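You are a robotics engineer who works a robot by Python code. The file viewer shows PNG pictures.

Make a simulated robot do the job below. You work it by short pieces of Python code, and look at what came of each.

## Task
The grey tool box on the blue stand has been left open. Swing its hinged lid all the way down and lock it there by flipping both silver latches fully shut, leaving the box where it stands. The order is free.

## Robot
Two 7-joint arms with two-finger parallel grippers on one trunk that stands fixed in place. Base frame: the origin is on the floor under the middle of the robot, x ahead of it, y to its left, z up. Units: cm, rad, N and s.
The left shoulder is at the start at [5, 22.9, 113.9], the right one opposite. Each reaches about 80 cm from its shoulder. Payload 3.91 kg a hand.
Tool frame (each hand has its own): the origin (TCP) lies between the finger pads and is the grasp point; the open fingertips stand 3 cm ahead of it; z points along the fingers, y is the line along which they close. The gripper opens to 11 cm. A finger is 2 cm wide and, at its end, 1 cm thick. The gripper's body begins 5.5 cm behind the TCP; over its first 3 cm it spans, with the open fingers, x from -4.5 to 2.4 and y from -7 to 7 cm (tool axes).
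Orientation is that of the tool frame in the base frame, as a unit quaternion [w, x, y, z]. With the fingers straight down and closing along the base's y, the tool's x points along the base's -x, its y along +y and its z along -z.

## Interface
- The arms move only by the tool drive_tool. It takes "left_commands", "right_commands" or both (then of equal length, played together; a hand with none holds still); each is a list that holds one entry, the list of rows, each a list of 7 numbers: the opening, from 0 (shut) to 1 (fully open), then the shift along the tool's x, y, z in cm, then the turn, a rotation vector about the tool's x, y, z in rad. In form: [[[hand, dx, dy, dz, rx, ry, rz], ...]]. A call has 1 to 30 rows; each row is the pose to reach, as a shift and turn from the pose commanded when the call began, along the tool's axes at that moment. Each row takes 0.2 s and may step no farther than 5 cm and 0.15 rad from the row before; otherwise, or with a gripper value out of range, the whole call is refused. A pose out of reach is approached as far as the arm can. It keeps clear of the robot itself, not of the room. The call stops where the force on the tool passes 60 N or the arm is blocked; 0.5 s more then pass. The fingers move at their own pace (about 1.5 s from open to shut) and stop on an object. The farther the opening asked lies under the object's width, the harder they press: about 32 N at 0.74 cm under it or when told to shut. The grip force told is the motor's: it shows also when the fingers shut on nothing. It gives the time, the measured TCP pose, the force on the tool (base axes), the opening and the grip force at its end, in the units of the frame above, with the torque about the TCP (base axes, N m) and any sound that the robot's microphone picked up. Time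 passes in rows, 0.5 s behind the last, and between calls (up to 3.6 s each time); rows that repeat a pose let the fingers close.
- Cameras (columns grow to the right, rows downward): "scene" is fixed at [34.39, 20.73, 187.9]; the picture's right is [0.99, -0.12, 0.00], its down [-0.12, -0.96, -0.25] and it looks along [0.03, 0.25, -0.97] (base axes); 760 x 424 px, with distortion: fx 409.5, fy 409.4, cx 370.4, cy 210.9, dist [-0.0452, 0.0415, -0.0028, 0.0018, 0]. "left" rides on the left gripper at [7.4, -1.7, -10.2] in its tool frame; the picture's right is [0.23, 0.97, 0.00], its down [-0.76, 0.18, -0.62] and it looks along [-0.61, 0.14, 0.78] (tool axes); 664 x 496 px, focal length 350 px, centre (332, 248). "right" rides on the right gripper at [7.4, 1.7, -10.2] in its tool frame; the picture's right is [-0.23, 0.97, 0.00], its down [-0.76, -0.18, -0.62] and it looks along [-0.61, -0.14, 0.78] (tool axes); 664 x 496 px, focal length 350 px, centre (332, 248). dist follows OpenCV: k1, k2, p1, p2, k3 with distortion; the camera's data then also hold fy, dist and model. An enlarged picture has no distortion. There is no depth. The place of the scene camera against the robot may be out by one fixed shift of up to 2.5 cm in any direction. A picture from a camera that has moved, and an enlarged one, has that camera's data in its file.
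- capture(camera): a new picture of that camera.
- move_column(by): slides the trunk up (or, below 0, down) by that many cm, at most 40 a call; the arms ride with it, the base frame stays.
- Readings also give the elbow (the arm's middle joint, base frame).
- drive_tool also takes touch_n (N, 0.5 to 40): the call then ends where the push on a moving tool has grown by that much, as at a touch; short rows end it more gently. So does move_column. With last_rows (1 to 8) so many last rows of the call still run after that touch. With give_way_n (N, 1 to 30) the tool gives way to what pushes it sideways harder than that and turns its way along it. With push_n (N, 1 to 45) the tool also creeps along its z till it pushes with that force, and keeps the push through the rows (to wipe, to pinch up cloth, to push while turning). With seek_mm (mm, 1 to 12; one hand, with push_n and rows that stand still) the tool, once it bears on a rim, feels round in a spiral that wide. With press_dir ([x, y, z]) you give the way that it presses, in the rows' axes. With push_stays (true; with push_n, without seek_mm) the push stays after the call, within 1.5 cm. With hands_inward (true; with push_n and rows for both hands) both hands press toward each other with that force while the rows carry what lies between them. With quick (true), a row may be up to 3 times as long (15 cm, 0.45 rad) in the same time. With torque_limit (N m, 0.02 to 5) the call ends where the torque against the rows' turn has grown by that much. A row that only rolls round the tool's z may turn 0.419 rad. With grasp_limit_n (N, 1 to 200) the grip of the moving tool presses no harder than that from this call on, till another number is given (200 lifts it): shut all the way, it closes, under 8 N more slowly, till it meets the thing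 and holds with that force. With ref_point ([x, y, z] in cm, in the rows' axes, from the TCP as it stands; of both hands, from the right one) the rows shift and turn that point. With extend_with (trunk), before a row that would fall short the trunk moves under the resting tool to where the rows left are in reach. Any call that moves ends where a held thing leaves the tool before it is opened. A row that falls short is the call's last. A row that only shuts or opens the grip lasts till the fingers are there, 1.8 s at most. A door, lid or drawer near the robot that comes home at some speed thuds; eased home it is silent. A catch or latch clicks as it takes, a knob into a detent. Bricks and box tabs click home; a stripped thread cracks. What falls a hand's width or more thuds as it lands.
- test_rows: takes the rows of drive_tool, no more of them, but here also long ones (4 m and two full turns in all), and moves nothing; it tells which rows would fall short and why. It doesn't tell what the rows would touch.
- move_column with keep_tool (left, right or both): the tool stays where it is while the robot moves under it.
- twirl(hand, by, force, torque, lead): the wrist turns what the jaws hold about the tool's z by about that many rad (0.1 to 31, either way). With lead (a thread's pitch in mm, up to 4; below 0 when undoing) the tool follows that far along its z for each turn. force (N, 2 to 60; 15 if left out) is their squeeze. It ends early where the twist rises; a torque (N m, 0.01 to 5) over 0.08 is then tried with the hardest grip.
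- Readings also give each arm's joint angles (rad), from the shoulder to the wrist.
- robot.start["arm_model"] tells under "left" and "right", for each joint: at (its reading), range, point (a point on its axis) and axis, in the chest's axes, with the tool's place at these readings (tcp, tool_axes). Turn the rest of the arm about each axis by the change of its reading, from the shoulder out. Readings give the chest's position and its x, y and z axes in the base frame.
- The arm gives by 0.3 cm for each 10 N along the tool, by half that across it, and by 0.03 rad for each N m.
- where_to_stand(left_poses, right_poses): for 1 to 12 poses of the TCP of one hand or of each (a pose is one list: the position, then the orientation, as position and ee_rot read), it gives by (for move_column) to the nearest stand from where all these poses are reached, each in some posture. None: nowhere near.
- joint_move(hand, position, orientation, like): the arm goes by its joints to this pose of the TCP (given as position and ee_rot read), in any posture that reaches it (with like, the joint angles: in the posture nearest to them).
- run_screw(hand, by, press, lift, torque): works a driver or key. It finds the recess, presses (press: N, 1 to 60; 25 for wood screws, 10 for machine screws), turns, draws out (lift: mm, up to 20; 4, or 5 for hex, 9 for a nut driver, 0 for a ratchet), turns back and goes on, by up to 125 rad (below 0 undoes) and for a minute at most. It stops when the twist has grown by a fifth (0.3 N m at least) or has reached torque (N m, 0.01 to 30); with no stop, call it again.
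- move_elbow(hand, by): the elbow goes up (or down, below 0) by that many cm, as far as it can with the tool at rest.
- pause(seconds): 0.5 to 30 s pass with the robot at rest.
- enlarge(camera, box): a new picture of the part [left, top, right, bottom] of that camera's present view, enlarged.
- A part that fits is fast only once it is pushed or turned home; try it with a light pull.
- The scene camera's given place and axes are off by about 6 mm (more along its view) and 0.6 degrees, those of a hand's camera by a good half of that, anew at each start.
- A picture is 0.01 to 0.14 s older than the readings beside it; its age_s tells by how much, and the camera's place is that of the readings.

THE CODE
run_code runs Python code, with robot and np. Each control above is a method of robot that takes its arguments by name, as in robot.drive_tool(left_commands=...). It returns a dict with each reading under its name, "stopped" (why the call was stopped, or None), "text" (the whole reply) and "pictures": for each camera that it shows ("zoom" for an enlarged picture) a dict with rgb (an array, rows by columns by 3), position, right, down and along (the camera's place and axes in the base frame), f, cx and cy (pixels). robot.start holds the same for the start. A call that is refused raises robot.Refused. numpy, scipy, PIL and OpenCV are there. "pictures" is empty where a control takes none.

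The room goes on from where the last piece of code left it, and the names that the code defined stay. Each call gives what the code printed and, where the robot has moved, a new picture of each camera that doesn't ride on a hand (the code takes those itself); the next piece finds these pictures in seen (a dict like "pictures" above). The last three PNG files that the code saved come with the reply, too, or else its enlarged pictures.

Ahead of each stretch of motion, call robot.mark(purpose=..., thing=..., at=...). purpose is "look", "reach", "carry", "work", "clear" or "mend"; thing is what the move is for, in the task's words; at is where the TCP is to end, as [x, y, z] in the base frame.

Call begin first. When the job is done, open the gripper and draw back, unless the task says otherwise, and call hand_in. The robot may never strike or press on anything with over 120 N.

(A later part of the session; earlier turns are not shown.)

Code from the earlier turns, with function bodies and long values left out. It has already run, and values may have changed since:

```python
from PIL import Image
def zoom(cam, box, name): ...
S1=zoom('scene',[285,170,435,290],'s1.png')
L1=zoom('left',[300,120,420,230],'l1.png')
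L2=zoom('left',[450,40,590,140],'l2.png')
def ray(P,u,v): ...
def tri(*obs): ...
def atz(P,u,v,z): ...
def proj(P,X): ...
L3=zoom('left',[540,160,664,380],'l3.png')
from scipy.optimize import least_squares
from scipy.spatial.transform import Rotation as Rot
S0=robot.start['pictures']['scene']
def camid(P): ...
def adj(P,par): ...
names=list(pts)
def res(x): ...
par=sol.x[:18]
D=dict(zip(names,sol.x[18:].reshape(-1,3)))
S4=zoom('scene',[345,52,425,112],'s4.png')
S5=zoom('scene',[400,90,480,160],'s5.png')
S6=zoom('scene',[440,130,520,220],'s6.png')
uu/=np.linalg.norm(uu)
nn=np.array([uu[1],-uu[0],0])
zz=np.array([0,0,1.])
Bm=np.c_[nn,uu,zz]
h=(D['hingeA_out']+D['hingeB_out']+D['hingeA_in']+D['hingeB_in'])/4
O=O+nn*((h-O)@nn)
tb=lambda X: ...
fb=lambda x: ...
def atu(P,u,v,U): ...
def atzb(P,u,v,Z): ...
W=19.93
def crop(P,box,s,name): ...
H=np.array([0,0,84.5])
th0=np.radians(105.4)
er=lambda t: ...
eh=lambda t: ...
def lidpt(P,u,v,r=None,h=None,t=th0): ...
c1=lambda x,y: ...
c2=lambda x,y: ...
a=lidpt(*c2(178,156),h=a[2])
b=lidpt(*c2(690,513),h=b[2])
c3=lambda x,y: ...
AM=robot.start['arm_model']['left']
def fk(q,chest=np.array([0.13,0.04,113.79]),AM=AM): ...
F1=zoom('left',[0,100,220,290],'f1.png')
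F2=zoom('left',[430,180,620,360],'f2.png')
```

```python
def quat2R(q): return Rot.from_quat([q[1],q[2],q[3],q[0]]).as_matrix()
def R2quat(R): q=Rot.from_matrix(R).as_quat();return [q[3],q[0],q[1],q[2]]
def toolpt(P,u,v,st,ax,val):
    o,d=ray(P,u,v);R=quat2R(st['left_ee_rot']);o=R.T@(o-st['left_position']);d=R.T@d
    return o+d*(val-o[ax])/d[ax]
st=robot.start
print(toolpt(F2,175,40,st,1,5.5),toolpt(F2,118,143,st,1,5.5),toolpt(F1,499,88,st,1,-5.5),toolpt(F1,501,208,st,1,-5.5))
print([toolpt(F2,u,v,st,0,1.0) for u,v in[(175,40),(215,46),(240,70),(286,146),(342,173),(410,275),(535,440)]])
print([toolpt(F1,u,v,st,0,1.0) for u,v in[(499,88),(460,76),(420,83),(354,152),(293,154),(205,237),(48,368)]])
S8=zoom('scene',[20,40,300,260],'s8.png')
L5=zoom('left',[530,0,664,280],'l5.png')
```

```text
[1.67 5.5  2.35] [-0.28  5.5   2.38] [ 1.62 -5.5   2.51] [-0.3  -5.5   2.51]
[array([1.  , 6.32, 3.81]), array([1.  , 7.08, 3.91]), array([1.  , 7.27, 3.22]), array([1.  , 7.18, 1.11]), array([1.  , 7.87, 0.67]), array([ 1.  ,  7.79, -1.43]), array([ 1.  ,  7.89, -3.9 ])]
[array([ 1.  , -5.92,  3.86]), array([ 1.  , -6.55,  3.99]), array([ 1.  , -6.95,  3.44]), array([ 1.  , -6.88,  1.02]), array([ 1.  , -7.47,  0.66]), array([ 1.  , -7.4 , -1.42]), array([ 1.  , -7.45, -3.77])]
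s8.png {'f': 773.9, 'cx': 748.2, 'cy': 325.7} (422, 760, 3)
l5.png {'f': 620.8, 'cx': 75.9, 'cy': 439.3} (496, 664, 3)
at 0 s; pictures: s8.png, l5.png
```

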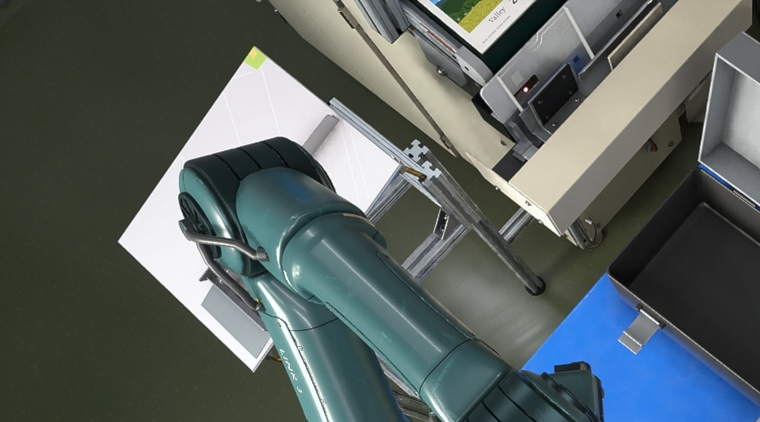

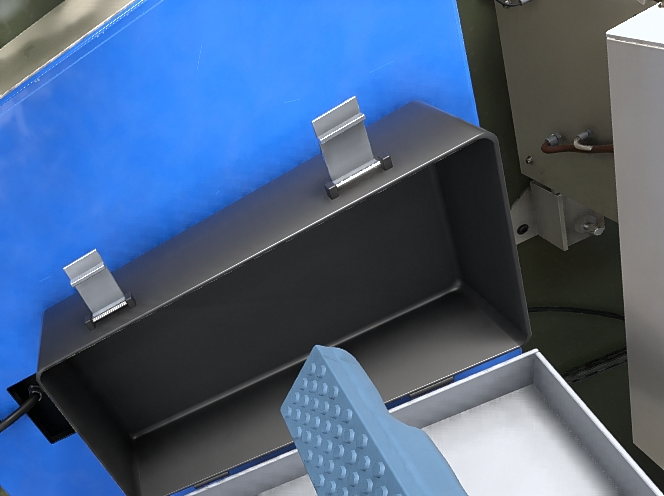

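```python
foot=atz(adj(S8,par),535,285,0);print('foot',foot,tb(foot))
for z in (60,70,80,90): print(z,atz(adj(S8,par),427,170,z), atz(adj(S8,par),253,372,z))
X,r=tri((adj(L5,par),607,34),(adj(S8,par),560,235));print('beam',X,r,tb(X))
def Rt(phi):
    z=np.array([np.sin(phi),0,-np.cos(phi)]);x=np.array([0,-1.,0]);return Bm@np.c_[x,np.cross(z,x),z]
state=dict(robot.start)
cmd=[np.array(state['left_position'],float),quat2R(state['left_ee_rot'])]
def mkrows(path,c=None):
    p0,R0=c if c is not None else cmd
    return [[float(g)]+[float(a) for a in R0.T@(p-p0)]+[float(a) for a in Rot.from_matrix(R0.T@R).as_rotvec()] for g,p,R in path]
for ph in (20,25,30,35):
    phi=np.radians(ph);zt=np.array([np.sin(phi),0,-np.cos(phi)])
    tip=np.array([9.5,0,100.3]); 
    pre=fb(tip-zt*10);g=fb(tip-zt*3)
    end=fb([-22,0,88])
    r=robot.test_rows(left_commands=[mkrows([(0.7,pre,Rt(phi)),(0.7,g,Rt(phi)),(0.7,fb([-8,0,108]),Rt(np.radians(30))),(0.7,end,Rt(np.radians(58))),(0,fb([-29,11,81]),Rt(np.radians(58))),(0,fb([-29,-11,81]),Rt(np.radians(58)))])])
    print(ph,r['text'])
```

```text
foot [-10.92  84.28   0.  ] [-22.17  61.16   0.  ]
60 [-14.19  87.41  60.  ] [-43.58  54.02  60.  ]
70 [-10.32  82.1   70.  ] [-37.39  51.33  70.  ]
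80 [-6.45 76.79 80.  ] [-31.21  48.65  80.  ]
90 [-2.58 71.48 90.  ] [-25.02  45.97  90.  ]
beam [12.11 65.43 76.51] [0.06 0.06] [-19.23  31.55  76.51]
20 left hand would fall short: row 4, 5, 6 (row 4: joint 2, 4, 5 at its end (1 is at the shoulder); short by 0.5 cm and 0.017 rad; another posture of the arm reaches the last pose; with extend_with the robot looks for a place from which the rows are in reach)
25 left hand would fall short: row 4, 5, 6 (row 4: joint 2, 4, 5 at its end (1 is at the shoulder); short by 0.5 cm and 0.017 rad; another posture of the arm reaches the last pose; with extend_with the robot looks for a place from which the rows are in reach)
30 left hand would fall short: row 4, 5, 6 (row 4: joint 2, 4, 5 at its end (1 is at the shoulder); short by 0.5 cm and 0.017 rad; another posture of the arm reaches the last pose; with extend_with the robot looks for a place from which the rows are in reach)
35 left hand would fall short: row 4, 5, 6 (row 4: joint 2, 4, 5 at its end (1 is at the shoulder); short by 0.5 cm and 0.017 rad; another posture of the arm reaches the last pose; with extend_with the robot looks for a place from which the rows are in reach)
at 0 s; pictures: scene
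```

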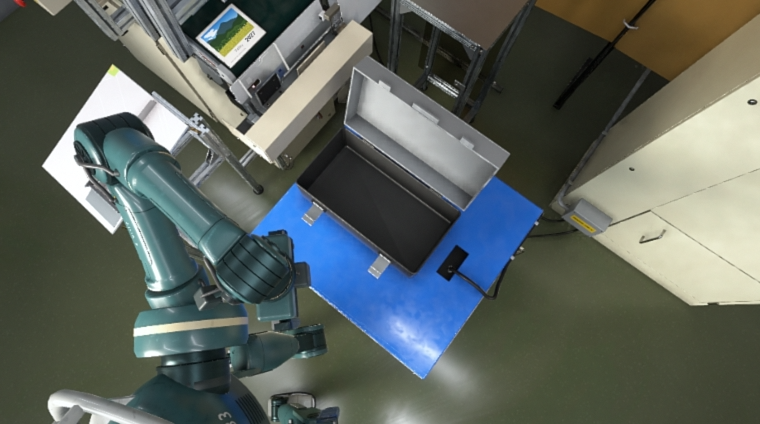

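```python
lo,hi=np.array(AM['range']).T
def ik(p,R,q0,dz=0,w=0.02,qref=None):
    ch=np.array([0.13,0.04,113.79+dz]);qref=q0 if qref is None else qref
    def f(q):
        pp,RR,_=fk(q,ch)
        return np.r_[(pp-p),20*Rot.from_matrix(R.T@RR).as_rotvec(),w*(q-qref)]
    s=least_squares(f,np.clip(q0,lo+1e-3,hi-1e-3),bounds=(lo,hi))
    return s.x,np.linalg.norm(s.fun[:6]),fk(s.x,ch)[2][3]
def ikm(p,R,q0,dz=0):
    ch=np.array([0.13,0.04,113.79+dz])
    def f(q):
        pp,RR,_=fk(q,ch)
        m=np.minimum(q-lo,hi-q)
        return np.r_[(pp-p),20*Rot.from_matrix(R.T@RR).as_rotvec(),0.2*np.exp(-m/0.25),0.01*(q-q0)]
    s=least_squares(f,np.clip(q0,lo+1e-3,hi-1e-3),bounds=(lo,hi),max_nfev=150)
    return s.x,np.linalg.norm(s.fun[:6]),fk(s.x,ch)[2][3]
zt=lambda phi:np.array([np.sin(phi),0,-np.cos(phi)])
q0=np.array(state['left_joint angles'])
for dz in (0,7,14):
  for pe in (45,55):
    q=q0.copy();q[6]=-1.2
    print('dz',dz,'phi',pe)
    for nm,tip,ph in [('grasp',[6,0,101],22),('mid',[-8,0,104],25),('mid2',[-17,0,96],38),('end',[-19,0,87],pe),('B0',[-25.5,11.2,79],pe),('B1',[-22.5,11.2,86],pe),('A0',[-25.5,-11.2,79],pe),('A1',[-22.5,-11.2,86],pe)]:
        phi=np.radians(ph)
        q,e,el=ikm(fb(np.array(tip)-3*zt(phi)),Rt(phi),q,dz)
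        print('  ',nm,q,round(e,2),'margin',round(np.minimum(q-lo,hi-q).min(),2),el)
```

```text
dz 0 phi 45
   grasp [-0.7   2.11  0.41  1.18 -1.31  1.11 -0.85] 0.0 margin 0.45 [ 17.19  49.21 125.17]
   mid [ 0.04  1.91  0.04  1.9  -1.62  1.35 -0.41] 0.0 margin 0.62 [  6.7   52.12 124.33]
   mid2 [ 0.35  1.89 -0.51  2.45 -2.18  1.29  0.16] 0.0 margin 0.07 [  3.83  52.72 122.55]
   end [-0.54  1.98 -0.18  2.48 -2.74  1.29  0.75] 0.01 margin 0.03 [ 12.9   51.57 123.01]
   B0 [-1.15  2.42 -0.24  2.49 -2.86  1.36  1.51] 4.95 margin 0.0 [ 26.95  43.71 121.38]
   B1 [ 2.    2.51 -2.38  2.51 -2.86  1.11 -0.48] 1.79 margin 0.0 [-16.2   42.48 102.46]
   A0 [ 1.49  0.85 -2.3   2.28 -2.69  1.67  0.95] 0.0 margin 0.18 [ 26.61  45.16 110.66]
   A1 [ 1.65  1.02 -2.18  2.36 -2.57  1.67  0.72] 0.0 margin 0.15 [ 22.73  48.54 113.99]
dz 0 phi 55
   grasp [-0.7   2.11  0.41  1.18 -1.31  1.11 -0.85] 0.0 margin 0.45 [ 17.19  49.21 125.17]
   mid [ 0.04  1.91  0.04  1.9  -1.62  1.35 -0.41] 0.0 margin 0.62 [  6.7   52.12 124.33]
   mid2 [ 0.35  1.89 -0.51  2.45 -2.18  1.29  0.16] 0.0 margin 0.07 [  3.83  52.72 122.55]
   end [-0.91  2.48 -0.15  2.49 -2.86  1.41  1.39] 0.06 margin 0.0 [ 25.5   42.28 127.06]
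   B0 [-1.15  2.36 -0.21  2.5  -2.86  1.48  1.48] 6.25 margin 0.0 [ 25.8   45.03 120.85]
   B1 [-1.15  2.57 -0.32  2.51 -2.86  1.55  1.71] 4.79 margin 0.0 [ 29.35  40.35 122.49]
   A0 [-1.15  2.57  0.3   2.37 -2.58  1.34  1.29] 5.81 margin 0.0 [ 29.95  39.33 122.75]
   A1 [-1.15  2.57  0.41  2.37 -2.5   1.56  1.23] 0.62 margin 0.0 [ 30.02  39.16 122.87]
dz 7 phi 45
   grasp [-0.8   2.14  0.28  1.22 -1.24  0.9  -0.81] 0.0 margin 0.35 [ 18.75  48.8  131.31]
   mid [-0.02  1.83 -0.06  1.95 -1.78  1.24 -0.33] 0.0 margin 0.57 [  7.29  52.94 128.56]
   mid2 [-0.04  1.84 -0.41  2.41 -2.45  1.21  0.36] 0.0 margin 0.11 [  7.28  53.07 128.03]
   end [ 1.77  1.39 -2.57  2.33 -2.86  1.37  0.61] 1.08 margin 0.0 [ 12.09  53.21 120.51]
   B0 [-1.15  1.98 -0.08  2.3  -2.86  1.21  1.02] 6.63 margin 0.0 [ 17.13  51.42 123.95]
   B1 [ 2.08  2.57 -2.51  2.4  -2.86  1.03 -0.57] 2.51 margin 0.0 [-16.27  40.81 107.09]
   A0 [ 1.36  0.73 -2.38  2.08 -2.76  1.57  1.07] 0.01 margin 0.1 [ 28.38  42.47 114.23]
   A1 [ 1.5   0.92 -2.28  2.22 -2.7   1.59  0.85] 0.0 margin 0.16 [ 25.    46.67 118.12]
dz 7 phi 55
   grasp [-0.8   2.14  0.28  1.22 -1.24  0.9  -0.81] 0.0 margin 0.35 [ 18.75  48.8  131.31]
   mid [-0.02  1.83 -0.06  1.95 -1.78  1.24 -0.33] 0.0 margin 0.57 [  7.29  52.94 128.56]
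   mid2 [-0.04  1.84 -0.41  2.41 -2.45  1.21  0.36] 0.0 margin 0.11 [  7.28  53.07 128.03]
   end [ 1.66  1.14 -2.57  2.29 -2.86  1.61  0.86] 3.13 margin 0.0 [ 19.12  50.67 120.37]
   B0 [ 1.18  0.94 -2.57  2.14 -2.86  1.83  1.29] 7.77 margin 0.0 [ 22.09  47.4  111.89]
   B1 [-1.15  2.41 -0.23  2.43 -2.86  1.42  1.51] 5.67 margin 0.0 [ 26.65  44.07 128.24]
   A0 [-1.15  2.57  0.19  2.29 -2.67  1.1   1.33] 10.36 margin 0.0 [ 29.86  39.52 129.65]
   A1 [-1.15  2.57  0.27  2.3  -2.6   1.3   1.28] 4.84 margin 0.0 [ 29.93  39.38 129.72]
dz 14 phi 45
   grasp [ 1.05  1.21 -1.03  1.19 -2.02  1.27 -0.81] 0.0 margin 0.74 [ 16.62  51.29 122.37]
   mid [ 1.01  1.56 -1.13  1.95 -2.04  1.3  -0.32] 0.0 margin 0.57 [  7.43  53.92 127.35]
   mid2 [ 0.88  1.56 -1.47  2.3  -2.7   1.27  0.31] 0.0 margin 0.16 [  6.98  53.92 126.5 ]
   end [ 1.55  1.12 -2.57  2.13 -2.86  1.33  0.88] 2.12 margin 0.0 [ 19.52  50.4  125.8 ]
   B0 [ 1.16  0.98 -2.57  1.98 -2.86  1.44  1.17] 6.84 margin 0.0 [ 21.15  48.05 118.97]
   B1 [ 2.05  2.57 -2.57  2.23 -2.84  0.81 -0.61] 5.16 margin 0.0 [-16.63  40.74 114.57]
   A0 [ 2.3   2.57 -2.57  2.28 -2.32  1.01 -0.96] 22.3 margin 0.0 [-12.74  40.74 109.65]
   A1 [ 2.4   2.57 -2.57  2.34 -2.42  1.1  -0.89] 18.31 margin 0.0 [-10.75  40.74 107.89]
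dz 14 phi 55
   grasp [ 1.05  1.21 -1.03  1.19 -2.02  1.27 -0.81] 0.0 margin 0.74 [ 16.62  51.29 122.37]
   mid [ 1.01  1.56 -1.13  1.95 -2.04  1.3  -0.32] 0.0 margin 0.57 [  7.43  53.92 127.35]
   mid2 [ 0.88  1.56 -1.47  2.3  -2.7   1.27  0.31] 0.0 margin 0.16 [  6.98  53.92 126.5 ]
   end [ 1.43  0.92 -2.57  2.07 -2.86  1.57  1.08] 3.49 margin 0.0 [ 24.25  47.04 123.46]
   B0 [ 0.99  0.78 -2.57  1.87 -2.86  1.72  1.41] 6.99 margin 0.0 [ 23.33  43.98 113.95]
   B1 [ 1.28  1.04 -2.57  2.11 -2.86  1.68  1.15] 7.96 margin 0.0 [ 20.5   49.16 121.36]
   A0 [ 1.16  0.47 -2.49  1.77 -2.82  1.63  1.29] 0.01 margin 0.04 [ 30.35  35.98 115.18]
   A1 [ 1.35  0.64 -2.47  1.98 -2.82  1.65  1.16] 0.01 margin 0.04 [ 29.85  40.38 120.72]
at 0 s; pictures: none, as the robot has not moved
```

```python
def Rt(phi,yaw=0,lean=0):
    z=np.array([np.sin(phi),0,-np.cos(phi)]);x=np.array([0,-1.,0])
    return Bm@Rot.from_rotvec([0,0,yaw]).as_matrix()@np.c_[x,np.cross(z,x),z]@Rot.from_rotvec([0,lean,0]).as_matrix()
yup=lambda phi:np.array([np.cos(phi),0,np.sin(phi)])
rad=np.radians
lid=lambda t,r,h:H+er(t)*r+eh(t)*h
TIP=3.0
def cand(pe,pl,yB,yA,dz,order='BA'):
    path=[];off=np.array([0,0,-dz])
    ph=rad(20);E=lid(rad(106.3),20.85,5.4);g=6.6
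    c=E-yup(ph)*(g/2-1)+zt(ph)*(2-TIP)
    path+=[(0.6,fb(c-8*zt(ph)+off),Rt(ph)),(0.6,fb(c+off),Rt(ph))]
    for t,p,g,d in [(85,20,6.6,4),(70,20,6.6,3),(55,22,7,2.5),(40,26,8,2.5),(25,pe-10,9,2.2),(12,pe-4,10,1.5),(0,pe,10,1.1)]:
        ph=rad(p);c=lid(rad(t),22.05,0.2)+yup(ph)*g/2+zt(ph)*(d-TIP)
        path.append((g/11,fb(c+off),Rt(ph)))
    for L in order:
        U,y=(11.2,yB) if L=='B' else (-11.2,yA)
        R=Rt(rad(pl),rad(y))
        for n,z in [(-28.5,82),(-26,78.5),(-26,83),(-23.2,85.3),(-27,86)]:
            path.append((0,fb(np.array([n,U,z])+off)-R[:,2]*TIP,R))
    return path
for dz in (0,6,12):
  for pe,pl,yB,yA in [(40,40,0,0),(40,40,-20,0),(40,35,0,0),(45,40,-20,-20),(45,45,-30,-20)]:
    for order in ('BA','AB'):
        r=robot.test_rows(left_commands=[mkrows(cand(pe,pl,yB,yA,dz,order))])
        print(dz,pe,pl,yB,yA,order,r['text'][:170])
```

```text
0 40 40 0 0 BA left hand would fall short: row 10, 11, 12, 13, 14, 15 (row 10: joint 4 at its end (1 is at the shoulder); short by 11.7 cm and 0.0 rad; another posture of the arm reache
0 40 40 0 0 AB left hand would fall short: row 15, 16, 17, 18, 19 (row 15: joint 4 at its end (1 is at the shoulder); short by 19.5 cm and 0.0 rad; the last pose is in reach with the tr
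0 40 40 -20 0 BA left hand would fall short: row 10, 11, 12, 13, 14, 15 (row 10: joint 4, 5 at its end (1 is at the shoulder); short by 12.2 cm and 0.244 rad; another posture of the arm r
0 40 40 -20 0 AB left hand would fall short: row 15, 16, 17, 18, 19 (row 15: joint 4 at its end (1 is at the shoulder); short by 20.7 cm and 0.332 rad; the last pose is in reach with the 
0 40 35 0 0 BA left hand would fall short: row 10, 11, 12, 13, 14, 15 (row 10: joint 4 at its end (1 is at the shoulder); short by 11.2 cm and 0.07 rad; another posture of the arm reach
0 40 35 0 0 AB left hand would fall short: row 15, 16, 17, 18, 19 (row 15: joint 4 at its end (1 is at the shoulder); short by 19.0 cm and 0.0 rad; the last pose is in reach with the tr
0 45 40 -20 -20 BA left hand would fall short: row 10, 11, 12, 13, 14, 15, 16, 19 (row 10: joint 4, 5 at its end (1 is at the shoulder); short by 13.6 cm and 0.297 rad; the last pose is in 
0 45 40 -20 -20 AB left hand would fall short: row 11, 14, 15, 16, 17, 18, 19 (row 11: joint 3, 5 at its end (1 is at the shoulder); short by 1.2 cm and 0.0 rad; the last pose is in reach w
0 45 45 -30 -20 BA left hand would fall short: row 10, 11, 12, 13, 14, 15, 16, 17, 18, 19 (row 10: joint 4, 5 at its end (1 is at the shoulder); short by 14.6 cm and 0.471 rad; the last pos
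0 45 45 -30 -20 AB left hand would fall short: row 10, 11, 14, 15, 16, 17, 18, 19 (row 10: joint 1, 2, 4, 5 at its end (1 is at the shoulder); short by 1.9 cm and 0.035 rad; the last pose i
6 40 40 0 0 BA left hand would fall short: row 10, 11, 12, 13, 14, 15, 16, 17, 18, 19 (row 10: joint 5 at its end (1 is at the shoulder); short by 12.3 cm and 0.035 rad; another posture
6 40 40 0 0 AB left hand would fall short: row 10, 11, 12, 13, 14, 15, 16, 17, 18, 19 (row 10: joint 1, 2 at its end (1 is at the shoulder); short by 8.4 cm and 0.0 rad; the last pose i
6 40 40 -20 0 BA left hand would fall short: row 10, 11, 12, 13, 14, 15 (row 10: joint 5 at its end (1 is at the shoulder); short by 14.7 cm and 0.314 rad; another posture of the arm reac
6 40 40 -20 0 AB left hand would fall short: row 10, 11, 12, 13, 14, 15, 16, 17, 18, 19 (row 10: joint 1, 2 at its end (1 is at the shoulder); short by 8.4 cm and 0.0 rad; another posture
6 40 35 0 0 BA left hand would fall short: row 10, 11, 12, 13, 14, 15 (row 10: joint 5 at its end (1 is at the shoulder); short by 12.4 cm and 0.07 rad; another posture of the arm reach
6 40 35 0 0 AB left hand would fall short: row 10, 11, 12, 14, 15, 16, 17, 18, 19 (row 10: joint 1, 2 at its end (1 is at the shoulder); short by 7.0 cm and 0.052 rad; the last pose is 
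6 45 40 -20 -20 BA left hand would fall short: row 10, 11, 12, 13, 14, 15, 16, 17, 19 (row 10: joint 5 at its end (1 is at the shoulder); short by 16.6 cm and 0.367 rad; another posture of 
6 45 40 -20 -20 AB left hand would fall short: row 10, 11, 12, 14, 15, 16, 17, 18, 19 (row 10: joint 5 at its end (1 is at the shoulder); short by 14.0 cm and 0.332 rad; another posture of 
6 45 45 -30 -20 BA left hand would fall short: row 10, 11, 12, 13, 14, 15, 16, 17, 18, 19 (row 10: joint 5 at its end (1 is at the shoulder); short by 17.0 cm and 0.559 rad; another posture
6 45 45 -30 -20 AB left hand would fall short: row 10, 11, 12, 13, 14, 15, 16, 17, 18, 19 (row 10: joint 5 at its end (1 is at the shoulder); short by 15.2 cm and 0.349 rad; another posture
12 40 40 0 0 BA left hand would fall short: row 9, 10, 11, 12, 13, 14, 15, 16, 17, 18, 19 (row 9: joint 1, 5 at its end (1 is at the shoulder); short by 0.5 cm and 0.017 rad; another pos
12 40 40 0 0 AB left hand would fall short: row 9, 10, 11, 12, 13, 14, 15, 16, 17, 18, 19 (row 9: joint 1, 5 at its end (1 is at the shoulder); short by 0.5 cm and 0.017 rad; another pos
12 40 40 -20 0 BA left hand would fall short: row 9, 10, 11, 12, 13, 14, 15, 16, 17, 18, 19 (row 9: joint 1, 5 at its end (1 is at the shoulder); short by 0.5 cm and 0.017 rad; another pos
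12 40 40 -20 0 AB left hand would fall short: row 9, 10, 11, 12, 13, 14, 15, 16, 17, 18, 19 (row 9: joint 1, 5 at its end (1 is at the shoulder); short by 0.5 cm and 0.017 rad; another pos
12 40 35 0 0 BA left hand would fall short: row 9, 10, 11, 12, 13, 14, 15, 16, 17, 18, 19 (row 9: joint 1, 5 at its end (1 is at the shoulder); short by 0.5 cm and 0.017 rad; another pos
12 40 35 0 0 AB left hand would fall short: row 9, 10, 11, 12, 13, 14, 15, 16, 17, 18, 19 (row 9: joint 1, 5 at its end (1 is at the shoulder); short by 0.5 cm and 0.017 rad; another pos
12 45 40 -20 -20 BA left hand would fall short: row 9, 10, 11, 12, 13, 14, 15, 16, 17, 18, 19 (row 9: joint 5 at its end (1 is at the shoulder); short by 3.1 cm and 0.052 rad; another postur
12 45 40 -20 -20 AB left hand would fall short: row 9, 10, 11, 12, 13, 14, 15, 16, 17, 18, 19 (row 9: joint 5 at its end (1 is at the shoulder); short by 3.1 cm and 0.052 rad; another postur
12 45 45 -30 -20 BA left hand would fall short: row 9, 10, 11, 12, 13, 14, 15, 16, 17, 18, 19 (row 9: joint 5 at its end (1 is at the shoulder); short by 3.1 cm and 0.052 rad; another postur
12 45 45 -30 -20 AB left hand would fall short: row 9, 10, 11, 12, 13, 14, 15, 16, 17, 18, 19 (row 9: joint 5 at its end (1 is at the shoulder); short by 3.1 cm and 0.052 rad; another postur
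at 0 s; pictures: scene
```

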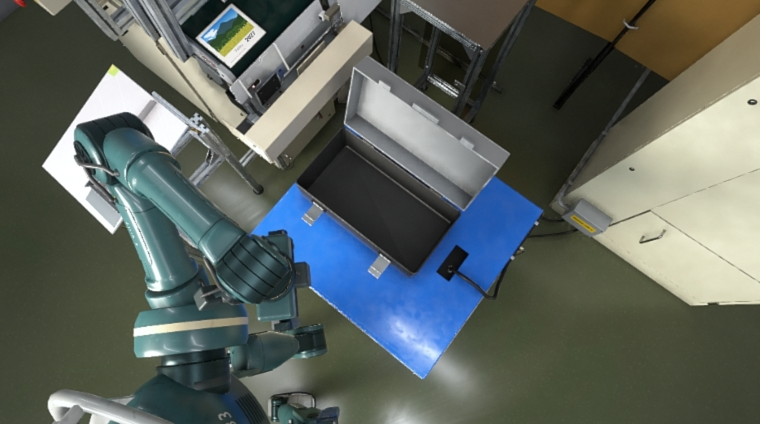

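```python
FL=np.diag([-1.,-1,1])
for dz in (6,14):
  for pe in (45,58):
    q=np.array([1.0,1.2,-1.0,1.2,1.1,-1.2,-0.8])
    print('dz',dz,'phi',pe)
    for nm,tip,ph in [('pre',[3,0,108],22),('grasp',[6,0,101],22),('mid',[-8,0,104],25),('mid2',[-17,0,96],38),('end',[-19,0,87],pe),('Bpre',[-28.5,11.2,82],pe),('B0',[-25.5,11.2,79],pe),('B1',[-22.5,11.2,86],pe),('Bb',[-27,11.2,86],pe),('A0',[-25.5,-11.2,79],pe),('A1',[-22.5,-11.2,86],pe)]:
        phi=np.radians(ph)
        q,e,el=ikm(fb(np.array(tip)-3*zt(phi)),Rt(phi)@FL,q,dz)
        print('  ',nm,q,round(e,2),'margin',round(np.minimum(q-lo,hi-q).min(),2),el)
cr=[np.array(state['right_position'],float),quat2R(state['right_ee_rot'])]
for roll in (0,90,180,-90):
  for pl,yw in [(50,0),(50,20),(65,0),(65,20)]:
    path=[]
    for U in (-11.2,11.2):
        R=Rt(rad(pl),rad(yw))@Rot.from_rotvec([0,0,rad(roll)]).as_matrix()
        for n,z in [(-28.5,82),(-26,78.5),(-26,83),(-23.2,85.3),(-27,86)]:
            path.append((0,fb(np.array([n,U,z]))-R[:,2]*TIP,R))
    print(roll,pl,yw,robot.test_rows(right_commands=[mkrows(path,cr)])['text'][:260])
```

```text
2 -1.52 -0.41] 0.0 margin 0.49 [  7.49  53.91 120.11]
   mid2 [ 1.09  1.67 -1.39  2.42  0.7  -1.38  0.13] 0.0 margin 0.1 [  4.18  53.98 120.69]
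   end [ 0.77  1.5  -1.52  2.36  0.18 -1.4   0.48] 0.0 margin 0.15 [  8.1   53.72 116.87]
   Bpre [ 0.22  1.62 -1.62  2.43 -0.39 -1.4   0.92] 0.0 margin 0.08 [  5.17  54.   119.21]
   B0 [ 0.14  1.57 -1.48  2.29 -0.34 -1.3   0.91] 0.0 margin 0.22 [  5.6   53.94 117.76]
   B1 [ 0.27  1.82 -1.45  2.44 -0.19 -1.16  0.83] 0.0 margin 0.08 [  3.82  53.47 125.41]
   Bb [ 0.72  1.79 -1.99  2.51 -0.33 -1.28  0.79] 0.5 margin 0.0 [  1.35  53.62 122.92]
   A0 [ 1.05  0.89 -1.97  2.11  0.23 -1.67  0.79] 0.0 margin 0.34 [ 22.87  45.95 108.79]
   A1 [ 1.31  1.01 -2.01  2.24  0.38 -1.66  0.7 ] 0.0 margin 0.27 [ 22.26  48.27 114.31]
dz 6 phi 58
   pre [ 1.95  1.3  -1.78  1.35  1.35 -1.48 -0.75] 0.0 margin 0.53 [ 14.7   52.3  123.15]
   grasp [ 1.69  1.26 -1.69  1.21  1.34 -1.3  -0.8 ] 0.0 margin 0.71 [ 16.54  51.81 120.97]
   mid [ 1.69  1.56 -1.55  1.94  1.22 -1.52 -0.41] 0.0 margin 0.49 [  7.49  53.91 120.11]
   mid2 [ 1.09  1.67 -1.39  2.42  0.7  -1.38  0.13] 0.0 margin 0.1 [  4.18  53.98 120.69]
   end [-0.38  1.19 -0.41  2.34 -0.28 -1.52  0.27] 0.0 margin 0.18 [  2.27  51.44 107.76]
   Bpre [-0.52  1.42 -0.96  2.34 -0.64 -1.64  0.88] 0.0 margin 0.17 [  3.03  53.34 113.76]
   B0 [-0.41  1.39 -0.99  2.2  -0.6  -1.52  0.89] 0.0 margin 0.31 [  3.24  53.12 112.66]
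   B1 [ 0.11  1.66 -1.43  2.39 -0.46 -1.48  0.93] 0.0 margin 0.12 [  5.31  53.99 120.71]
   Bb [ 0.17  1.59 -1.62  2.46 -0.56 -1.64  0.93] 0.0 margin 0.05 [  5.27  53.97 118.4 ]
   A0 [-0.27  0.37 -0.47  2.03 -0.8  -1.41 -0.16] 0.0 margin 0.48 [-0.86 33.39 91.15]
   A1 [-0.25  0.24 -0.26  2.2  -0.73 -1.41 -0.5 ] 0.0 margin 0.31 [-0.39 29.94 90.03]
dz 14 phi 45
   pre [ 1.55  1.34 -1.53  1.39  1.27 -1.34 -0.7 ] 0.0 margin 0.67 [ 14.25  52.64 127.71]
   grasp [ 1.39  1.24 -1.54  1.19  1.29 -1.15 -0.76] 0.0 margin 0.86 [ 16.88  51.63 125.76]
   mid [ 1.32  1.56 -1.45  1.95  1.11 -1.3  -0.32] 0.0 margin 0.57 [  7.45  53.92 127.46]
   mid2 [ 0.92  1.56 -1.52  2.3   0.44 -1.27  0.31] 0.0 margin 0.21 [  7.    53.92 126.51]
   end [ 0.57  1.34 -1.5   2.15  0.01 -1.33  0.59] 0.0 margin 0.37 [ 10.18  52.63 120.18]
   Bpre [-0.04  1.38 -1.4   2.16 -0.44 -1.36  0.94] 0.0 margin 0.35 [  5.21  53.04 120.1 ]
   B0 [-0.06  1.33 -1.3   2.01 -0.41 -1.24  0.92] 0.0 margin 0.5 [  5.08  52.62 118.62]
   B1 [ 0.02  1.57 -1.29  2.2  -0.29 -1.2   0.89] 0.0 margin 0.31 [  5.72  53.93 125.76]
   Bb [-0.04  1.52 -1.34  2.28 -0.38 -1.34  0.92] 0.0 margin 0.23 [  5.44  53.8  124.2 ]
   A0 [-0.15  0.5  -0.57  1.85 -0.47 -1.38 -0.02] 0.0 margin 0.63 [  2.74  36.79 100.08]
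   A1 [-0.21  0.32 -0.25  2.03 -0.46 -1.41 -0.42] 0.0 margin 0.48 [ 0.92 32.11 98.41]
dz 14 phi 58
   pre [ 1.55  1.34 -1.53  1.39  1.27 -1.34 -0.7 ] 0.0 margin 0.67 [ 14.25  52.64 127.71]
   grasp [ 1.39  1.24 -1.54  1.19  1.29 -1.15 -0.76] 0.0 margin 0.86 [ 16.88  51.63 125.76]
   mid [ 1.32  1.56 -1.45  1.95  1.11 -1.3  -0.32] 0.0 margin 0.57 [  7.45  53.92 127.46]
   mid2 [ 0.92  1.56 -1.52  2.3   0.44 -1.27  0.31] 0.0 margin 0.21 [  7.    53.92 126.51]
   end [-0.2   1.1  -0.73  2.09 -0.41 -1.43  0.41] 0.0 margin 0.42 [  3.6   49.96 112.54]
   Bpre [-0.5   1.17 -0.93  2.05 -0.73 -1.49  0.84] 0.0 margin 0.47 [ -0.25  50.9  115.36]
   B0 [-0.4   1.14 -0.96  1.9  -0.7  -1.38  0.87] 0.0 margin 0.61 [  0.63  50.43 114.04]
   B1 [-0.31  1.4  -1.03  2.13 -0.55 -1.43  0.9 ] 0.0 margin 0.39 [  4.04  53.23 120.96]
   Bb [-0.46  1.33 -0.96  2.18 -0.65 -1.54  0.87] 0.0 margin 0.33 [  2.08  52.62 119.12]
   A0 [-0.21  0.39 -0.58  1.74 -0.83 -1.31  0.1 ] 0.0 margin 0.7 [ 0.85 33.84 99.02]
   A1 [-0.24  0.35 -0.38  1.96 -0.76 -1.32 -0.2 ] 0.0 margin 0.55 [-0.19 32.83 98.83]
0 50 0 right hand would fall short: row 2, 3, 4, 5, 6, 7, 8, 9, 10 (row 2: joint 2, 7 at its end (1 is at the shoulder); short by 3.3 cm and 0.0 rad; no clear posture reaches the last pose from here; with extend_with the robot looks for a place from which the rows ar
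0 50 20 right hand would fall short: row 2, 4, 6, 7, 8, 9, 10 (row 2: joint 2, 7 at its end (1 is at the shoulder); short by 0.6 cm and 0.0 rad; no clear posture reaches the last pose from here; with extend_with the robot looks for a place from which the rows are in r
0 65 0 right hand would fall short: row 1, 2, 3, 4, 5, 6, 7, 8, 9, 10 (row 1: joint 2, 5 at its end (1 is at the shoulder); short by 4.5 cm and 0.209 rad; no clear posture reaches the last pose from here; with extend_with the robot looks for a place from which the ro
0 65 20 right hand would fall short: row 1, 2, 3, 4, 5, 6, 7, 8, 9, 10 (row 1: joint 2, 5 at its end (1 is at the shoulder); short by 8.2 cm and 0.436 rad; no clear posture reaches the last pose from here; with extend_with the robot looks for a place from which the ro
90 50 0 right hand would fall short: row 6, 7, 8, 9, 10 (row 6: the arm would meet the robot's body; short by 19.0 cm and 0.0 rad; no clear posture reaches the last pose from here; with extend_with the robot looks for a place from which the rows are in reach)
90 50 20 right hand would fall short: row 6, 7, 8, 9, 10 (row 6: the arm would meet the robot's body; short by 13.7 cm and 0.0 rad; no clear posture reaches the last pose from here; with extend_with the robot looks for a place from which the rows are in reach)
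90 65 0 right hand would fall short: row 1, 2, 3, 4, 5, 6, 7, 8, 9, 10 (row 1: joint 2, 5 at its end (1 is at the shoulder); short by 3.8 cm and 0.105 rad; no clear posture reaches the last pose from here; with extend_with the robot looks for a place from which the ro
90 65 20 right hand would fall short: row 1, 2, 3, 4, 5, 6, 7, 8, 9, 10 (row 1: joint 5 at its end (1 is at the shoulder); short by 6.9 cm and 0.209 rad; no clear posture reaches the last pose from here; with extend_with the robot looks for a place from which the rows 
180 50 0 right hand would fall short: row 6, 7, 8, 9, 10 (row 6: the arm would meet the robot's body; short by 19.0 cm and 0.0 rad; no clear posture reaches the last pose from here; with extend_with the robot looks for a place from which the rows are in reach)
180 50 20 right hand would fall short: row 6, 7, 8, 9, 10 (row 6: the arm would meet the robot's body; short by 13.7 cm and 0.0 rad; no clear posture reaches the last pose from here; with extend_with the robot looks for a place from which the rows are in reach)
180 65 0 right hand would fall short: row 1, 2, 3, 4, 5, 6, 7, 8, 9, 10 (row 1: joint 2, 5 at its end (1 is at the shoulder); short by 4.4 cm and 0.122 rad; no clear posture reaches the last pose from here; with extend_with the robot looks for a place from which the ro
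180 65 20 right hand would fall short: row 1, 2, 3, 4, 5, 6, 7, 8, 9, 10 (row 1: joint 5 at its end (1 is at the shoulder); short by 4.4 cm and 0.105 rad; no clear posture reaches the last pose from here; with extend_with the robot looks for a place from which the rows 
-90 50 0 right hand would fall short: row 6, 7, 8, 9, 10 (row 6: the arm would meet the robot's body; short by 19.1 cm and 0.0 rad; no clear posture reaches the last pose from here; with extend_with the robot looks for a place from which the rows are in reach)
-90 50 20 right hand would fall short: row 6, 7, 8, 9, 10 (row 6: the arm would meet the robot's body; short by 13.6 cm and 0.0 rad; no clear posture reaches the last pose from here; with extend_with the robot looks for a place from which the rows are in reach)
-90 65 0 right hand would fall short: row 6, 7, 8, 9, 10 (row 6: the arm would meet the robot's body; short by 17.9 cm and 0.0 rad; no clear posture reaches the last pose from here; with extend_with the robot looks for a place from which the rows are in reach)
-90 65 20 right hand would fall short: row 6, 7, 8, 9, 10 (row 6: the arm would meet the robot's body; short by 11.9 cm and 0.0 rad; no clear posture reaches the last pose from here; with extend_with the robot looks for a place from which the rows are in reach)
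at 0 s; pictures: scene
```

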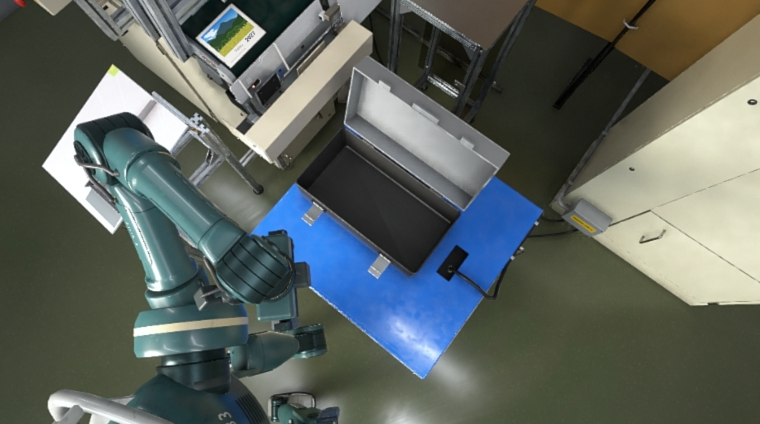

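```python
RF=lambda phi,yaw=0:Rt(phi,yaw)@FL
qs,e,el=ik(cmd[0],cmd[1],q0,dz=13);print(qs,e,el)
ph=rad(22);E=lid(rad(106.3),20.85,5.4);g=7.2
cg=E-yup(ph)*(g/2-1.2)+zt(ph)*(2-TIP);pre=cg-10*zt(ph)
print(E,cg,pre,fb(pre))
for qi in ([-0.3,1.9,0,1.4,1.7,-1.0,-0.7],[0.5,1.3,-0.5,1.4,1.2,-1.2,-0.7],[1.0,1.3,-1,1.4,1.2,-1.2,-0.7]):
    qp,e,el=ikm(fb(pre),RF(ph),np.array(qi),13);print(qp,e,el)
    a,b=cmd[0],fb(pre)
    for s in np.linspace(0,1,9):
        p,R,P=fk(qs+(qp-qs)*s,np.array([0.13,0.04,126.8]))
        t=np.clip((p-a)@(b-a)/((b-a)@(b-a)),0,1)
        print('   ',round(s,2),p,tb(p),round(np.linalg.norm(p-a-t*(b-a)),1),R[:,2])
```

```text
[ 0.12  2.05  0.45  2.47 -0.83  1.52 -2.18] 1.627205933921379e-05 [  5.06  50.07 141.93]
[ 11.03   0.   103.  ] [  8.44   0.   103.02] [  4.69   0.   112.3 ] [ 51.33  60.04 112.3 ]
[-0.75  2.11  0.33  1.22  1.86 -0.98 -0.81] 0.0006307772629010187 [ 17.81  49.16 137.59]
    0.0 [ 23.53  26.28 122.85] [-38.84  -4.21 122.85] 0.0 [ 0. -0. -1.]
    0.12 [ 26.82  19.23 125.94] [-41.5  -11.52 125.94] 8.4 [-0.06 -0.5  -0.86]
    0.25 [ 34.06  15.86 131.62] [-38.76 -19.02 131.62] 17.2 [ 0.09 -0.83 -0.55]
    0.38 [ 44.23  18.36 136.49] [-29.8  -24.44 136.49] 25.8 [ 0.42 -0.88 -0.23]
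    0.5 [ 54.24  26.61 137.61] [-16.89 -25.69 137.61] 30.2 [ 0.76 -0.64 -0.08]
    0.62 [ 60.66  38.16 134.02] [ -4.19 -22.07 134.02] 28.1 [ 0.96 -0.24 -0.16]
    0.75 [ 61.63  49.37 126.92] [  4.43 -14.83 126.92] 20.2 [ 0.9   0.13 -0.41]
    0.88 [ 57.71  57.11 118.84] [  7.13  -6.58 118.84] 9.6 [ 0.63  0.32 -0.71]
    1.0 [ 51.33  60.04 112.31] [  4.69   0.   112.31] 0.0 [ 0.26  0.26 -0.93]
[ 1.55  1.26 -1.44  1.22  1.27 -1.39 -0.82] 0.0004174217474133945 [ 16.55  51.83 126.85]
    0.0 [ 23.53  26.28 122.85] [-38.84  -4.21 122.85] 0.0 [ 0. -0. -1.]
    0.12 [ 28.6   21.22 128.11] [-38.83 -11.37 128.11] 8.9 [ 0.13 -0.58 -0.8 ]
    0.25 [ 35.95  22.36 137.  ] [-32.83 -15.76 137.  ] 19.2 [ 0.4  -0.85 -0.33]
    0.38 [ 43.69  30.86 144.06] [-21.35 -15.23 144.06] 27.5 [ 0.69 -0.71  0.13]
    0.5 [ 50.33  43.37 144.74] [ -7.8  -11.08 144.74] 30.0 [ 0.9  -0.29  0.31]
    0.62 [ 54.89  54.66 138.32] [  3.4   -6.32 138.32] 25.6 [0.98 0.14 0.14]
    0.75 [ 56.59  61.11 127.91] [  9.17  -2.97 127.91] 16.5 [ 0.89  0.38 -0.25]
    0.88 [ 55.19  62.28 118.04] [  9.01  -1.15 118.04] 7.3 [ 0.63  0.4  -0.66]
    1.0 [ 51.33  60.04 112.31] [  4.69   0.   112.31] 0.0 [ 0.26  0.26 -0.93]
[ 1.68  1.26 -1.61  1.22  1.32 -1.36 -0.8 ] 5.2450786688626115e-05 [ 16.46  51.85 127.91]
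    0.0 [ 23.53  26.28 122.85] [-38.84  -4.21 122.85] 0.0 [ 0. -0. -1.]
    0.12 [ 28.47  21.38 128.01] [-38.81 -11.17 128.01] 8.7 [ 0.13 -0.59 -0.8 ]
    0.25 [ 35.83  22.63 136.69] [-32.72 -15.49 136.69] 18.8 [ 0.4  -0.86 -0.33]
    0.38 [ 43.68  31.13 143.37] [-21.16 -15.03 143.37] 26.9 [ 0.69 -0.71  0.13]
    0.5 [ 50.52  43.36 143.59] [ -7.67 -11.22 143.59] 29.1 [ 0.91 -0.3   0.3 ]
    0.62 [ 55.27  54.17 136.91] [  3.32  -6.93 136.91] 24.4 [0.99 0.11 0.12]
    0.75 [ 57.03  60.28 126.64] [  8.89  -3.86 126.64] 15.4 [ 0.9   0.35 -0.27]
    0.88 [ 55.47  61.6  117.31] [  8.72  -1.82 117.31] 6.7 [ 0.64  0.38 -0.67]
    1.0 [ 51.33  60.04 112.31] [  4.69   0.   112.31] 0.0 [ 0.26  0.26 -0.93]
at 0 s; pictures: none, as the robot has not moved
```

```python
from scipy.optimize import minimize
def rodr(a,t):
    K=np.array([[0,-a[2],a[1]],[a[2],0,-a[0]],[-a[1],a[0],0]]);return np.eye(3)+np.sin(t)[:,None,None]*K+(1-np.cos(t))[:,None,None]*(K@K)
def fkv(Q,dz):
    n=len(Q);R=np.tile(np.eye(3),(n,1,1));t=np.zeros((n,3))
    for i in range(7):
        p=np.array(AM['point'][i]);a=np.array(AM['axis'][i]);a=a/np.linalg.norm(a)
        Ri=rodr(a,Q[:,i]-AM['at'][i]);t=np.einsum('nij,nj->ni',R,p-Ri@p)+t;R=R@Ri
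    return R@np.array(AM['tcp'])+t+[0.13,0.04,113.79+dz],R@np.array(AM['tool_axes']).T
def seg(a,b,dz,n=13):
    P,R=fkv(np.linspace(a,b,n),dz)
    L=np.linalg.norm(np.diff(P,axis=0),axis=1).sum()
    A=(np.linalg.norm(np.diff(R,axis=0),axis=(1,2))/np.sqrt(2)).sum()
    d=P[-1]-P[0];t=np.clip((P-P[0])@d/(d@d),0,1)
    return L,A,np.linalg.norm(P-P[0]-t[:,None]*d,axis=1).max(),min(P[0,2],P[-1,2])-P[:,2].min(),P,R
qp,e,el=ikm(fb(pre),RF(ph),np.array([-0.3,1.9,0,1.4,1.7,-1.0,-0.7]),13)
def cost(v,qa):
    a=seg(qa,v,13);b=seg(v,qp,13)
    return a[0]+b[0]+8*(a[1]+b[1])+2*(np.abs(v-qa).sum()+np.abs(v-qp).sum())+5*(max(a[3]-1,0)+max(b[3],0))+5*max(0,115-a[4][-1,2])
rng=np.random.default_rng(0)
for nm,qa in (('keep',qs),('ride',q0)):
    best=[]
    for k in range(8):
        v0=np.clip(qa+(qp-qa)*rng.uniform(0,1,7),lo+.15,hi-.15)
        s=minimize(cost,v0,args=(qa,),bounds=list(zip(lo+.12,hi-.12)),method='L-BFGS-B')
        best.append((s.fun,s.x))
    best.sort(key=lambda a:a[0])
    for f,v in best[:3]:
        a=seg(qa,v,13);b=seg(v,qp,13);print(nm,round(f,1),v,np.array(a[:4]),np.array(b[:4]),a[4][-1],a[5][-1][:,2])
    print(' single',np.array(seg(qa,qp,13)[:4]))
    if nm=='keep': vk=best[0][1]
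    else: vr=best[0][1]
```

```text
keep 129.3 [ 0.17  2.11 -0.59  2.39 -0.49 -0.23 -1.15] [28.77  2.58  8.54  0.  ] [35.28  2.88  5.14  0.  ] [ 41.32  32.68 115.  ] [ 0.82 -0.31 -0.48]
keep 129.4 [ 0.04  2.22 -0.55  2.39 -0.55 -0.39 -0.87] [31.28  2.76  9.47  0.  ] [32.66  2.72  5.16  0.  ] [ 42.01  35.01 115.  ] [ 0.86 -0.19 -0.47]
keep 130.5 [-0.49  1.23  0.33  1.83 -0.12  1.45 -1.65] [15.21  2.25  3.63  0.  ] [49.75  3.31 10.26  0.  ] [ 32.08  31.45 117.59] [ 0.01 -0.98  0.21]
 single [91.82  5.42 30.21  0.  ]
ride 131.0 [ 0.19  2.11 -1.01  2.    0.94  1.22 -1.82] [29.38  3.13  4.6   0.  ] [33.53  2.48  4.43  0.  ] [ 35.97  39.87 120.15] [ 0.68 -0.73  0.08]
ride 132.0 [-0.31  1.04  0.33  1.87  0.15  1.24 -1.56] [19.45  2.65  3.1   0.  ] [44.93  3.03  8.61  0.  ] [ 35.6   33.94 126.03] [ 0.17 -0.78  0.6 ]
ride 132.0 [-0.31  1.04  0.33  1.87  0.16  1.25 -1.56] [19.39  2.65  3.08  0.  ] [44.96  3.04  8.62  0.  ] [ 35.51  34.01 126.06] [ 0.17 -0.78  0.6 ]
 single [99.41  5.48 32.13  0.  ]
at 0 s; pictures: none, as the robot has not moved
```

```python
def show(r):
    global state
    state=r
    R=quat2R(r['left_ee_rot'])
    print('stopped:',r['stopped'],'| t',r['t'])
    print('tcp box',tb(r['left_position']),'z axis',Bm.T@R[:,2],'F box',Bm.T@np.array(r['left_force']),'gap',r['left_finger_gap'])
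    print(r['text'])
robot.mark(purpose='reach',thing='hinged lid of the tool box',at=[float(a) for a in fb(cg)])
r=robot.move_column(by=12,keep_tool='both');show(r)
```

```text
stopped: None | t 2.5
tcp box [-38.8   -4.09 122.71] z axis [ 0. -0. -1.] F box [-0.64 -0.21  0.8 ] gap 11.0
t: 2.5
left_position: [23.48, 26.39, 122.71]
left_ee_rot: [0.001, -0.001, 1.0, -0.001]
left_force: [-0.3, -0.6, 0.8]
left_torque: [0.02, -0.01, 0.01]
left_finger_gap: 11.0
left_finger_force: 0.1
left_joint angles: [0.138, 2.061, 0.457, 2.445, -0.81, 1.538, -2.196]
left_elbow: [4.73, 49.77, 141.41]
right_position: [28.87, 1.57, 128.11]
right_ee_rot: [0.0, 0.001, 1.0, 0.002]
right_force: [0.9, -0.3, -0.5]
right_torque: [0.0, -0.02, 0.0]
right_finger_gap: 10.99
right_finger_force: 0.0
right_joint angles: [2.149, 0.234, -1.419, 1.84, -0.949, 1.672, -1.461]
right_elbow: [30.67, -27.87, 142.98]
trunk travel left (down, up): [-47.9, 2.4]
chest position: [-0.01, -0.0, 125.92]
chest axes: [[1.0, 0.0, 0.0], [0.0, 1.0, 0.0], [0.0, 0.0, 1.0]]
at 2 s; pictures: scene
```

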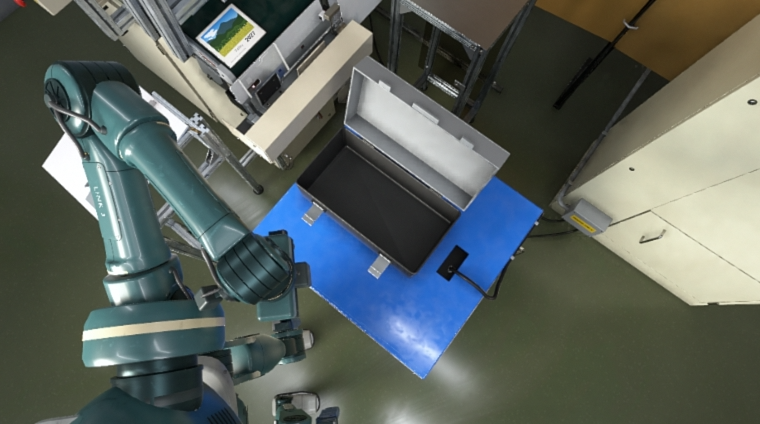

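```python
DZ=12.1
qa=np.array(state['left_joint angles'])
qp,e,el=ikm(fb(pre),RF(ph),np.array([-0.3,1.9,0,1.4,1.7,-1.0,-0.7]),DZ);print(qp,el)
def cost(v):
    a=seg(qa,v,DZ);b=seg(v,qp,DZ)
    return a[0]+b[0]+8*(a[1]+b[1])+2*(np.abs(v-qa).sum()+np.abs(v-qp).sum())+5*(max(a[3]-1,0)+max(b[3],0))+5*max(0,117-a[4][-1,2])
bn=list(zip(lo+.2,hi-.2));bn[5]=(-1.5,-0.3)
s=minimize(cost,np.clip(vk,[b[0] for b in bn],[b[1] for b in bn]),bounds=bn,method='L-BFGS-B');qv=s.x
print(qv,s.fun)
hp=np.array([[0,6.5,3.6],[0,-6.5,3.6],[10,-1.7,-10],[-4.5,7,-5.5],[-4.5,-7,-5.5]])
for a,b in((qa,qv),(qv,qp)):
    sg=seg(a,b,DZ,9);print(np.array(sg[:4]))
    for p,R in zip(sg[4],sg[5]):
        W_=p+hp@R.T
        print('  ',tb(p),Bm.T@R[:,2],'min z',W_[:,2].min().round(1),'min y',W_[:,1].min().round(1))
```

```text
[-0.74  2.11  0.34  1.22  1.85 -1.01 -0.82] [ 17.6   49.22 136.79]
[ 0.18  2.11 -0.57  2.31 -0.49 -0.3  -1.14] 131.1407073575328
[32.84  2.64  9.43  0.  ]
   [-38.74  -4.18 122.82] [ 0. -0. -1.] min z 119.2 min y 19.4
   [-39.14  -7.46 121.5 ] [-0.14 -0.17 -0.98] min z 116.6 min y 16.8
   [-38.7  -10.61 120.74] [-0.22 -0.34 -0.91] min z 114.9 min y 15.2
   [-37.21 -13.4  120.34] [-0.25 -0.51 -0.82] min z 114.0 min y 15.3
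   [-34.57 -15.54 120.06] [-0.2  -0.67 -0.72] min z 113.7 min y 17.3
   [-30.9  -16.68 119.68] [-0.09 -0.78 -0.62] min z 113.7 min y 20.4
   [-26.44 -16.54 119.06] [ 0.08 -0.85 -0.52] min z 113.7 min y 21.8
   [-21.6  -14.9  118.14] [ 0.28 -0.85 -0.45] min z 113.6 min y 25.1
   [-16.85 -11.66 117.  ] [ 0.49 -0.78 -0.38] min z 112.8 min y 30.2
[32.83  2.82  6.12  0.  ]
   [-16.85 -11.66 117.  ] [ 0.49 -0.78 -0.38] min z 112.8 min y 30.2
   [-10.09  -9.97 118.12] [ 0.66 -0.66 -0.36] min z 114.7 min y 36.2
   [ -4.21  -7.59 118.92] [ 0.79 -0.5  -0.36] min z 116.7 min y 40.1
   [  0.48  -4.83 119.17] [ 0.86 -0.32 -0.4 ] min z 115.9 min y 44.0
   [  3.77  -2.11 118.71] [ 0.87 -0.14 -0.47] min z 114.6 min y 48.0
   [  5.65   0.09 117.51] [ 0.82 -0.   -0.57] min z 112.2 min y 52.0
   [  6.23   1.34 115.78] [ 0.71  0.08 -0.7 ] min z 109.7 min y 55.1
   [  5.78   1.33 113.87] [ 0.55  0.08 -0.83] min z 107.6 min y 53.0
   [  4.69   0.   112.3 ] [ 0.37 -0.   -0.93] min z 106.5 min y 50.8
at 2 s; pictures: none, as the robot has not moved
```

```python
pre=cg-11.5*zt(ph)
qp,e,el=ikm(fb(pre),RF(ph),qp,DZ)
pv,Rv,_=fk(qv,np.array(state['chest position']))
Rv=Rot.from_matrix(Rv).as_matrix()
fl=lambda a:[float(x) for x in a]
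robot.mark(purpose='reach',thing='hinged lid of the tool box',at=fl(fb(cg)))
r=robot.joint_move(hand='left',position=fl(pv),orientation=fl(R2quat(Rv)),like=fl(qv));show(r)
LV=robot.capture(camera='left')['pictures']['left'];stV=r;Image.fromarray(LV['rgb']).save('lv.png')
if r['stopped'] is None and np.abs(np.array(r['left_joint angles'])-qv).max()<0.7:
    r=robot.joint_move(hand='left',position=fl(fb(pre)),orientation=fl(R2quat(RF(ph))),like=fl(qp));show(r)
    cmd=[fb(pre),RF(ph)]
    LP=robot.capture(camera='left')['pictures']['left'];stP=r;Image.fromarray(LP['rgb']).save('lp.png')
```

```text
stopped: None | t 5.5
tcp box [-16.9  -11.7  117.04] z axis [ 0.5  -0.78 -0.38] F box [-0.5  -1.48 -0.6 ] gap 11.0
t: 5.5
left_position: [44.34, 36.49, 117.04]
left_ee_rot: [-0.046, 0.793, -0.247, 0.554]
left_force: [0.7, -1.4, -0.6]
left_torque: [-0.06, -0.01, 0.03]
left_finger_gap: 11.0
left_finger_force: 0.2
left_joint angles: [0.18, 2.107, -0.569, 2.313, -0.482, -0.305, -1.152]
left_elbow: [3.74, 49.82, 140.75]
right_position: [28.78, 1.53, 128.23]
right_ee_rot: [0.0, 0.001, 1.0, 0.002]
right_force: [1.4, 0.7, -0.2]
right_torque: [0.04, -0.01, -0.01]
right_finger_gap: 10.99
right_finger_force: 0.0
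right_joint angles: [2.15, 0.236, -1.417, 1.838, -0.949, 1.674, -1.461]
right_elbow: [30.67, -27.87, 142.98]
trunk travel left (down, up): [-47.9, 2.4]
chest position: [-0.01, -0.01, 125.91]
chest axes: [[1.0, 0.0, 0.0], [0.0, 1.0, 0.0001], [0.0, -0.0001, 1.0]]
stopped: None | t 8.8
tcp box [  4.05  -0.02 113.79] z axis [ 0.38 -0.   -0.93] F box [ 0.35  0.07 -0.6 ] gap 11.0
t: 8.8
left_position: [50.89, 59.57, 113.79]
left_ee_rot: [0.074, 0.376, 0.907, 0.177]
left_force: [0.2, 0.3, -0.6]
left_torque: [0.01, 0.02, -0.02]
left_finger_gap: 11.0
left_finger_force: 0.0
left_joint angles: [-0.707, 2.084, 0.384, 1.237, 1.801, -1.063, -0.805]
left_elbow: [16.96, 49.27, 136.93]
right_position: [28.79, 1.55, 128.23]
right_ee_rot: [0.0, 0.001, 1.0, 0.002]
right_force: [0.1, 0.3, 0.9]
right_torque: [0.01, 0.02, -0.03]
right_finger_gap: 10.99
right_finger_force: 0.1
right_joint angles: [2.15, 0.236, -1.417, 1.838, -0.949, 1.674, -1.461]
right_elbow: [30.67, -27.87, 142.98]
trunk travel left (down, up): [-47.9, 2.4]
chest position: [0.01, -0.0, 125.94]
chest axes: [[1.0, 0.0, -0.0002], [0.0, 1.0, 0.0], [0.0002, 0.0, 1.0]]
at 9 s; pictures: scene, lv.png, lp.png
```

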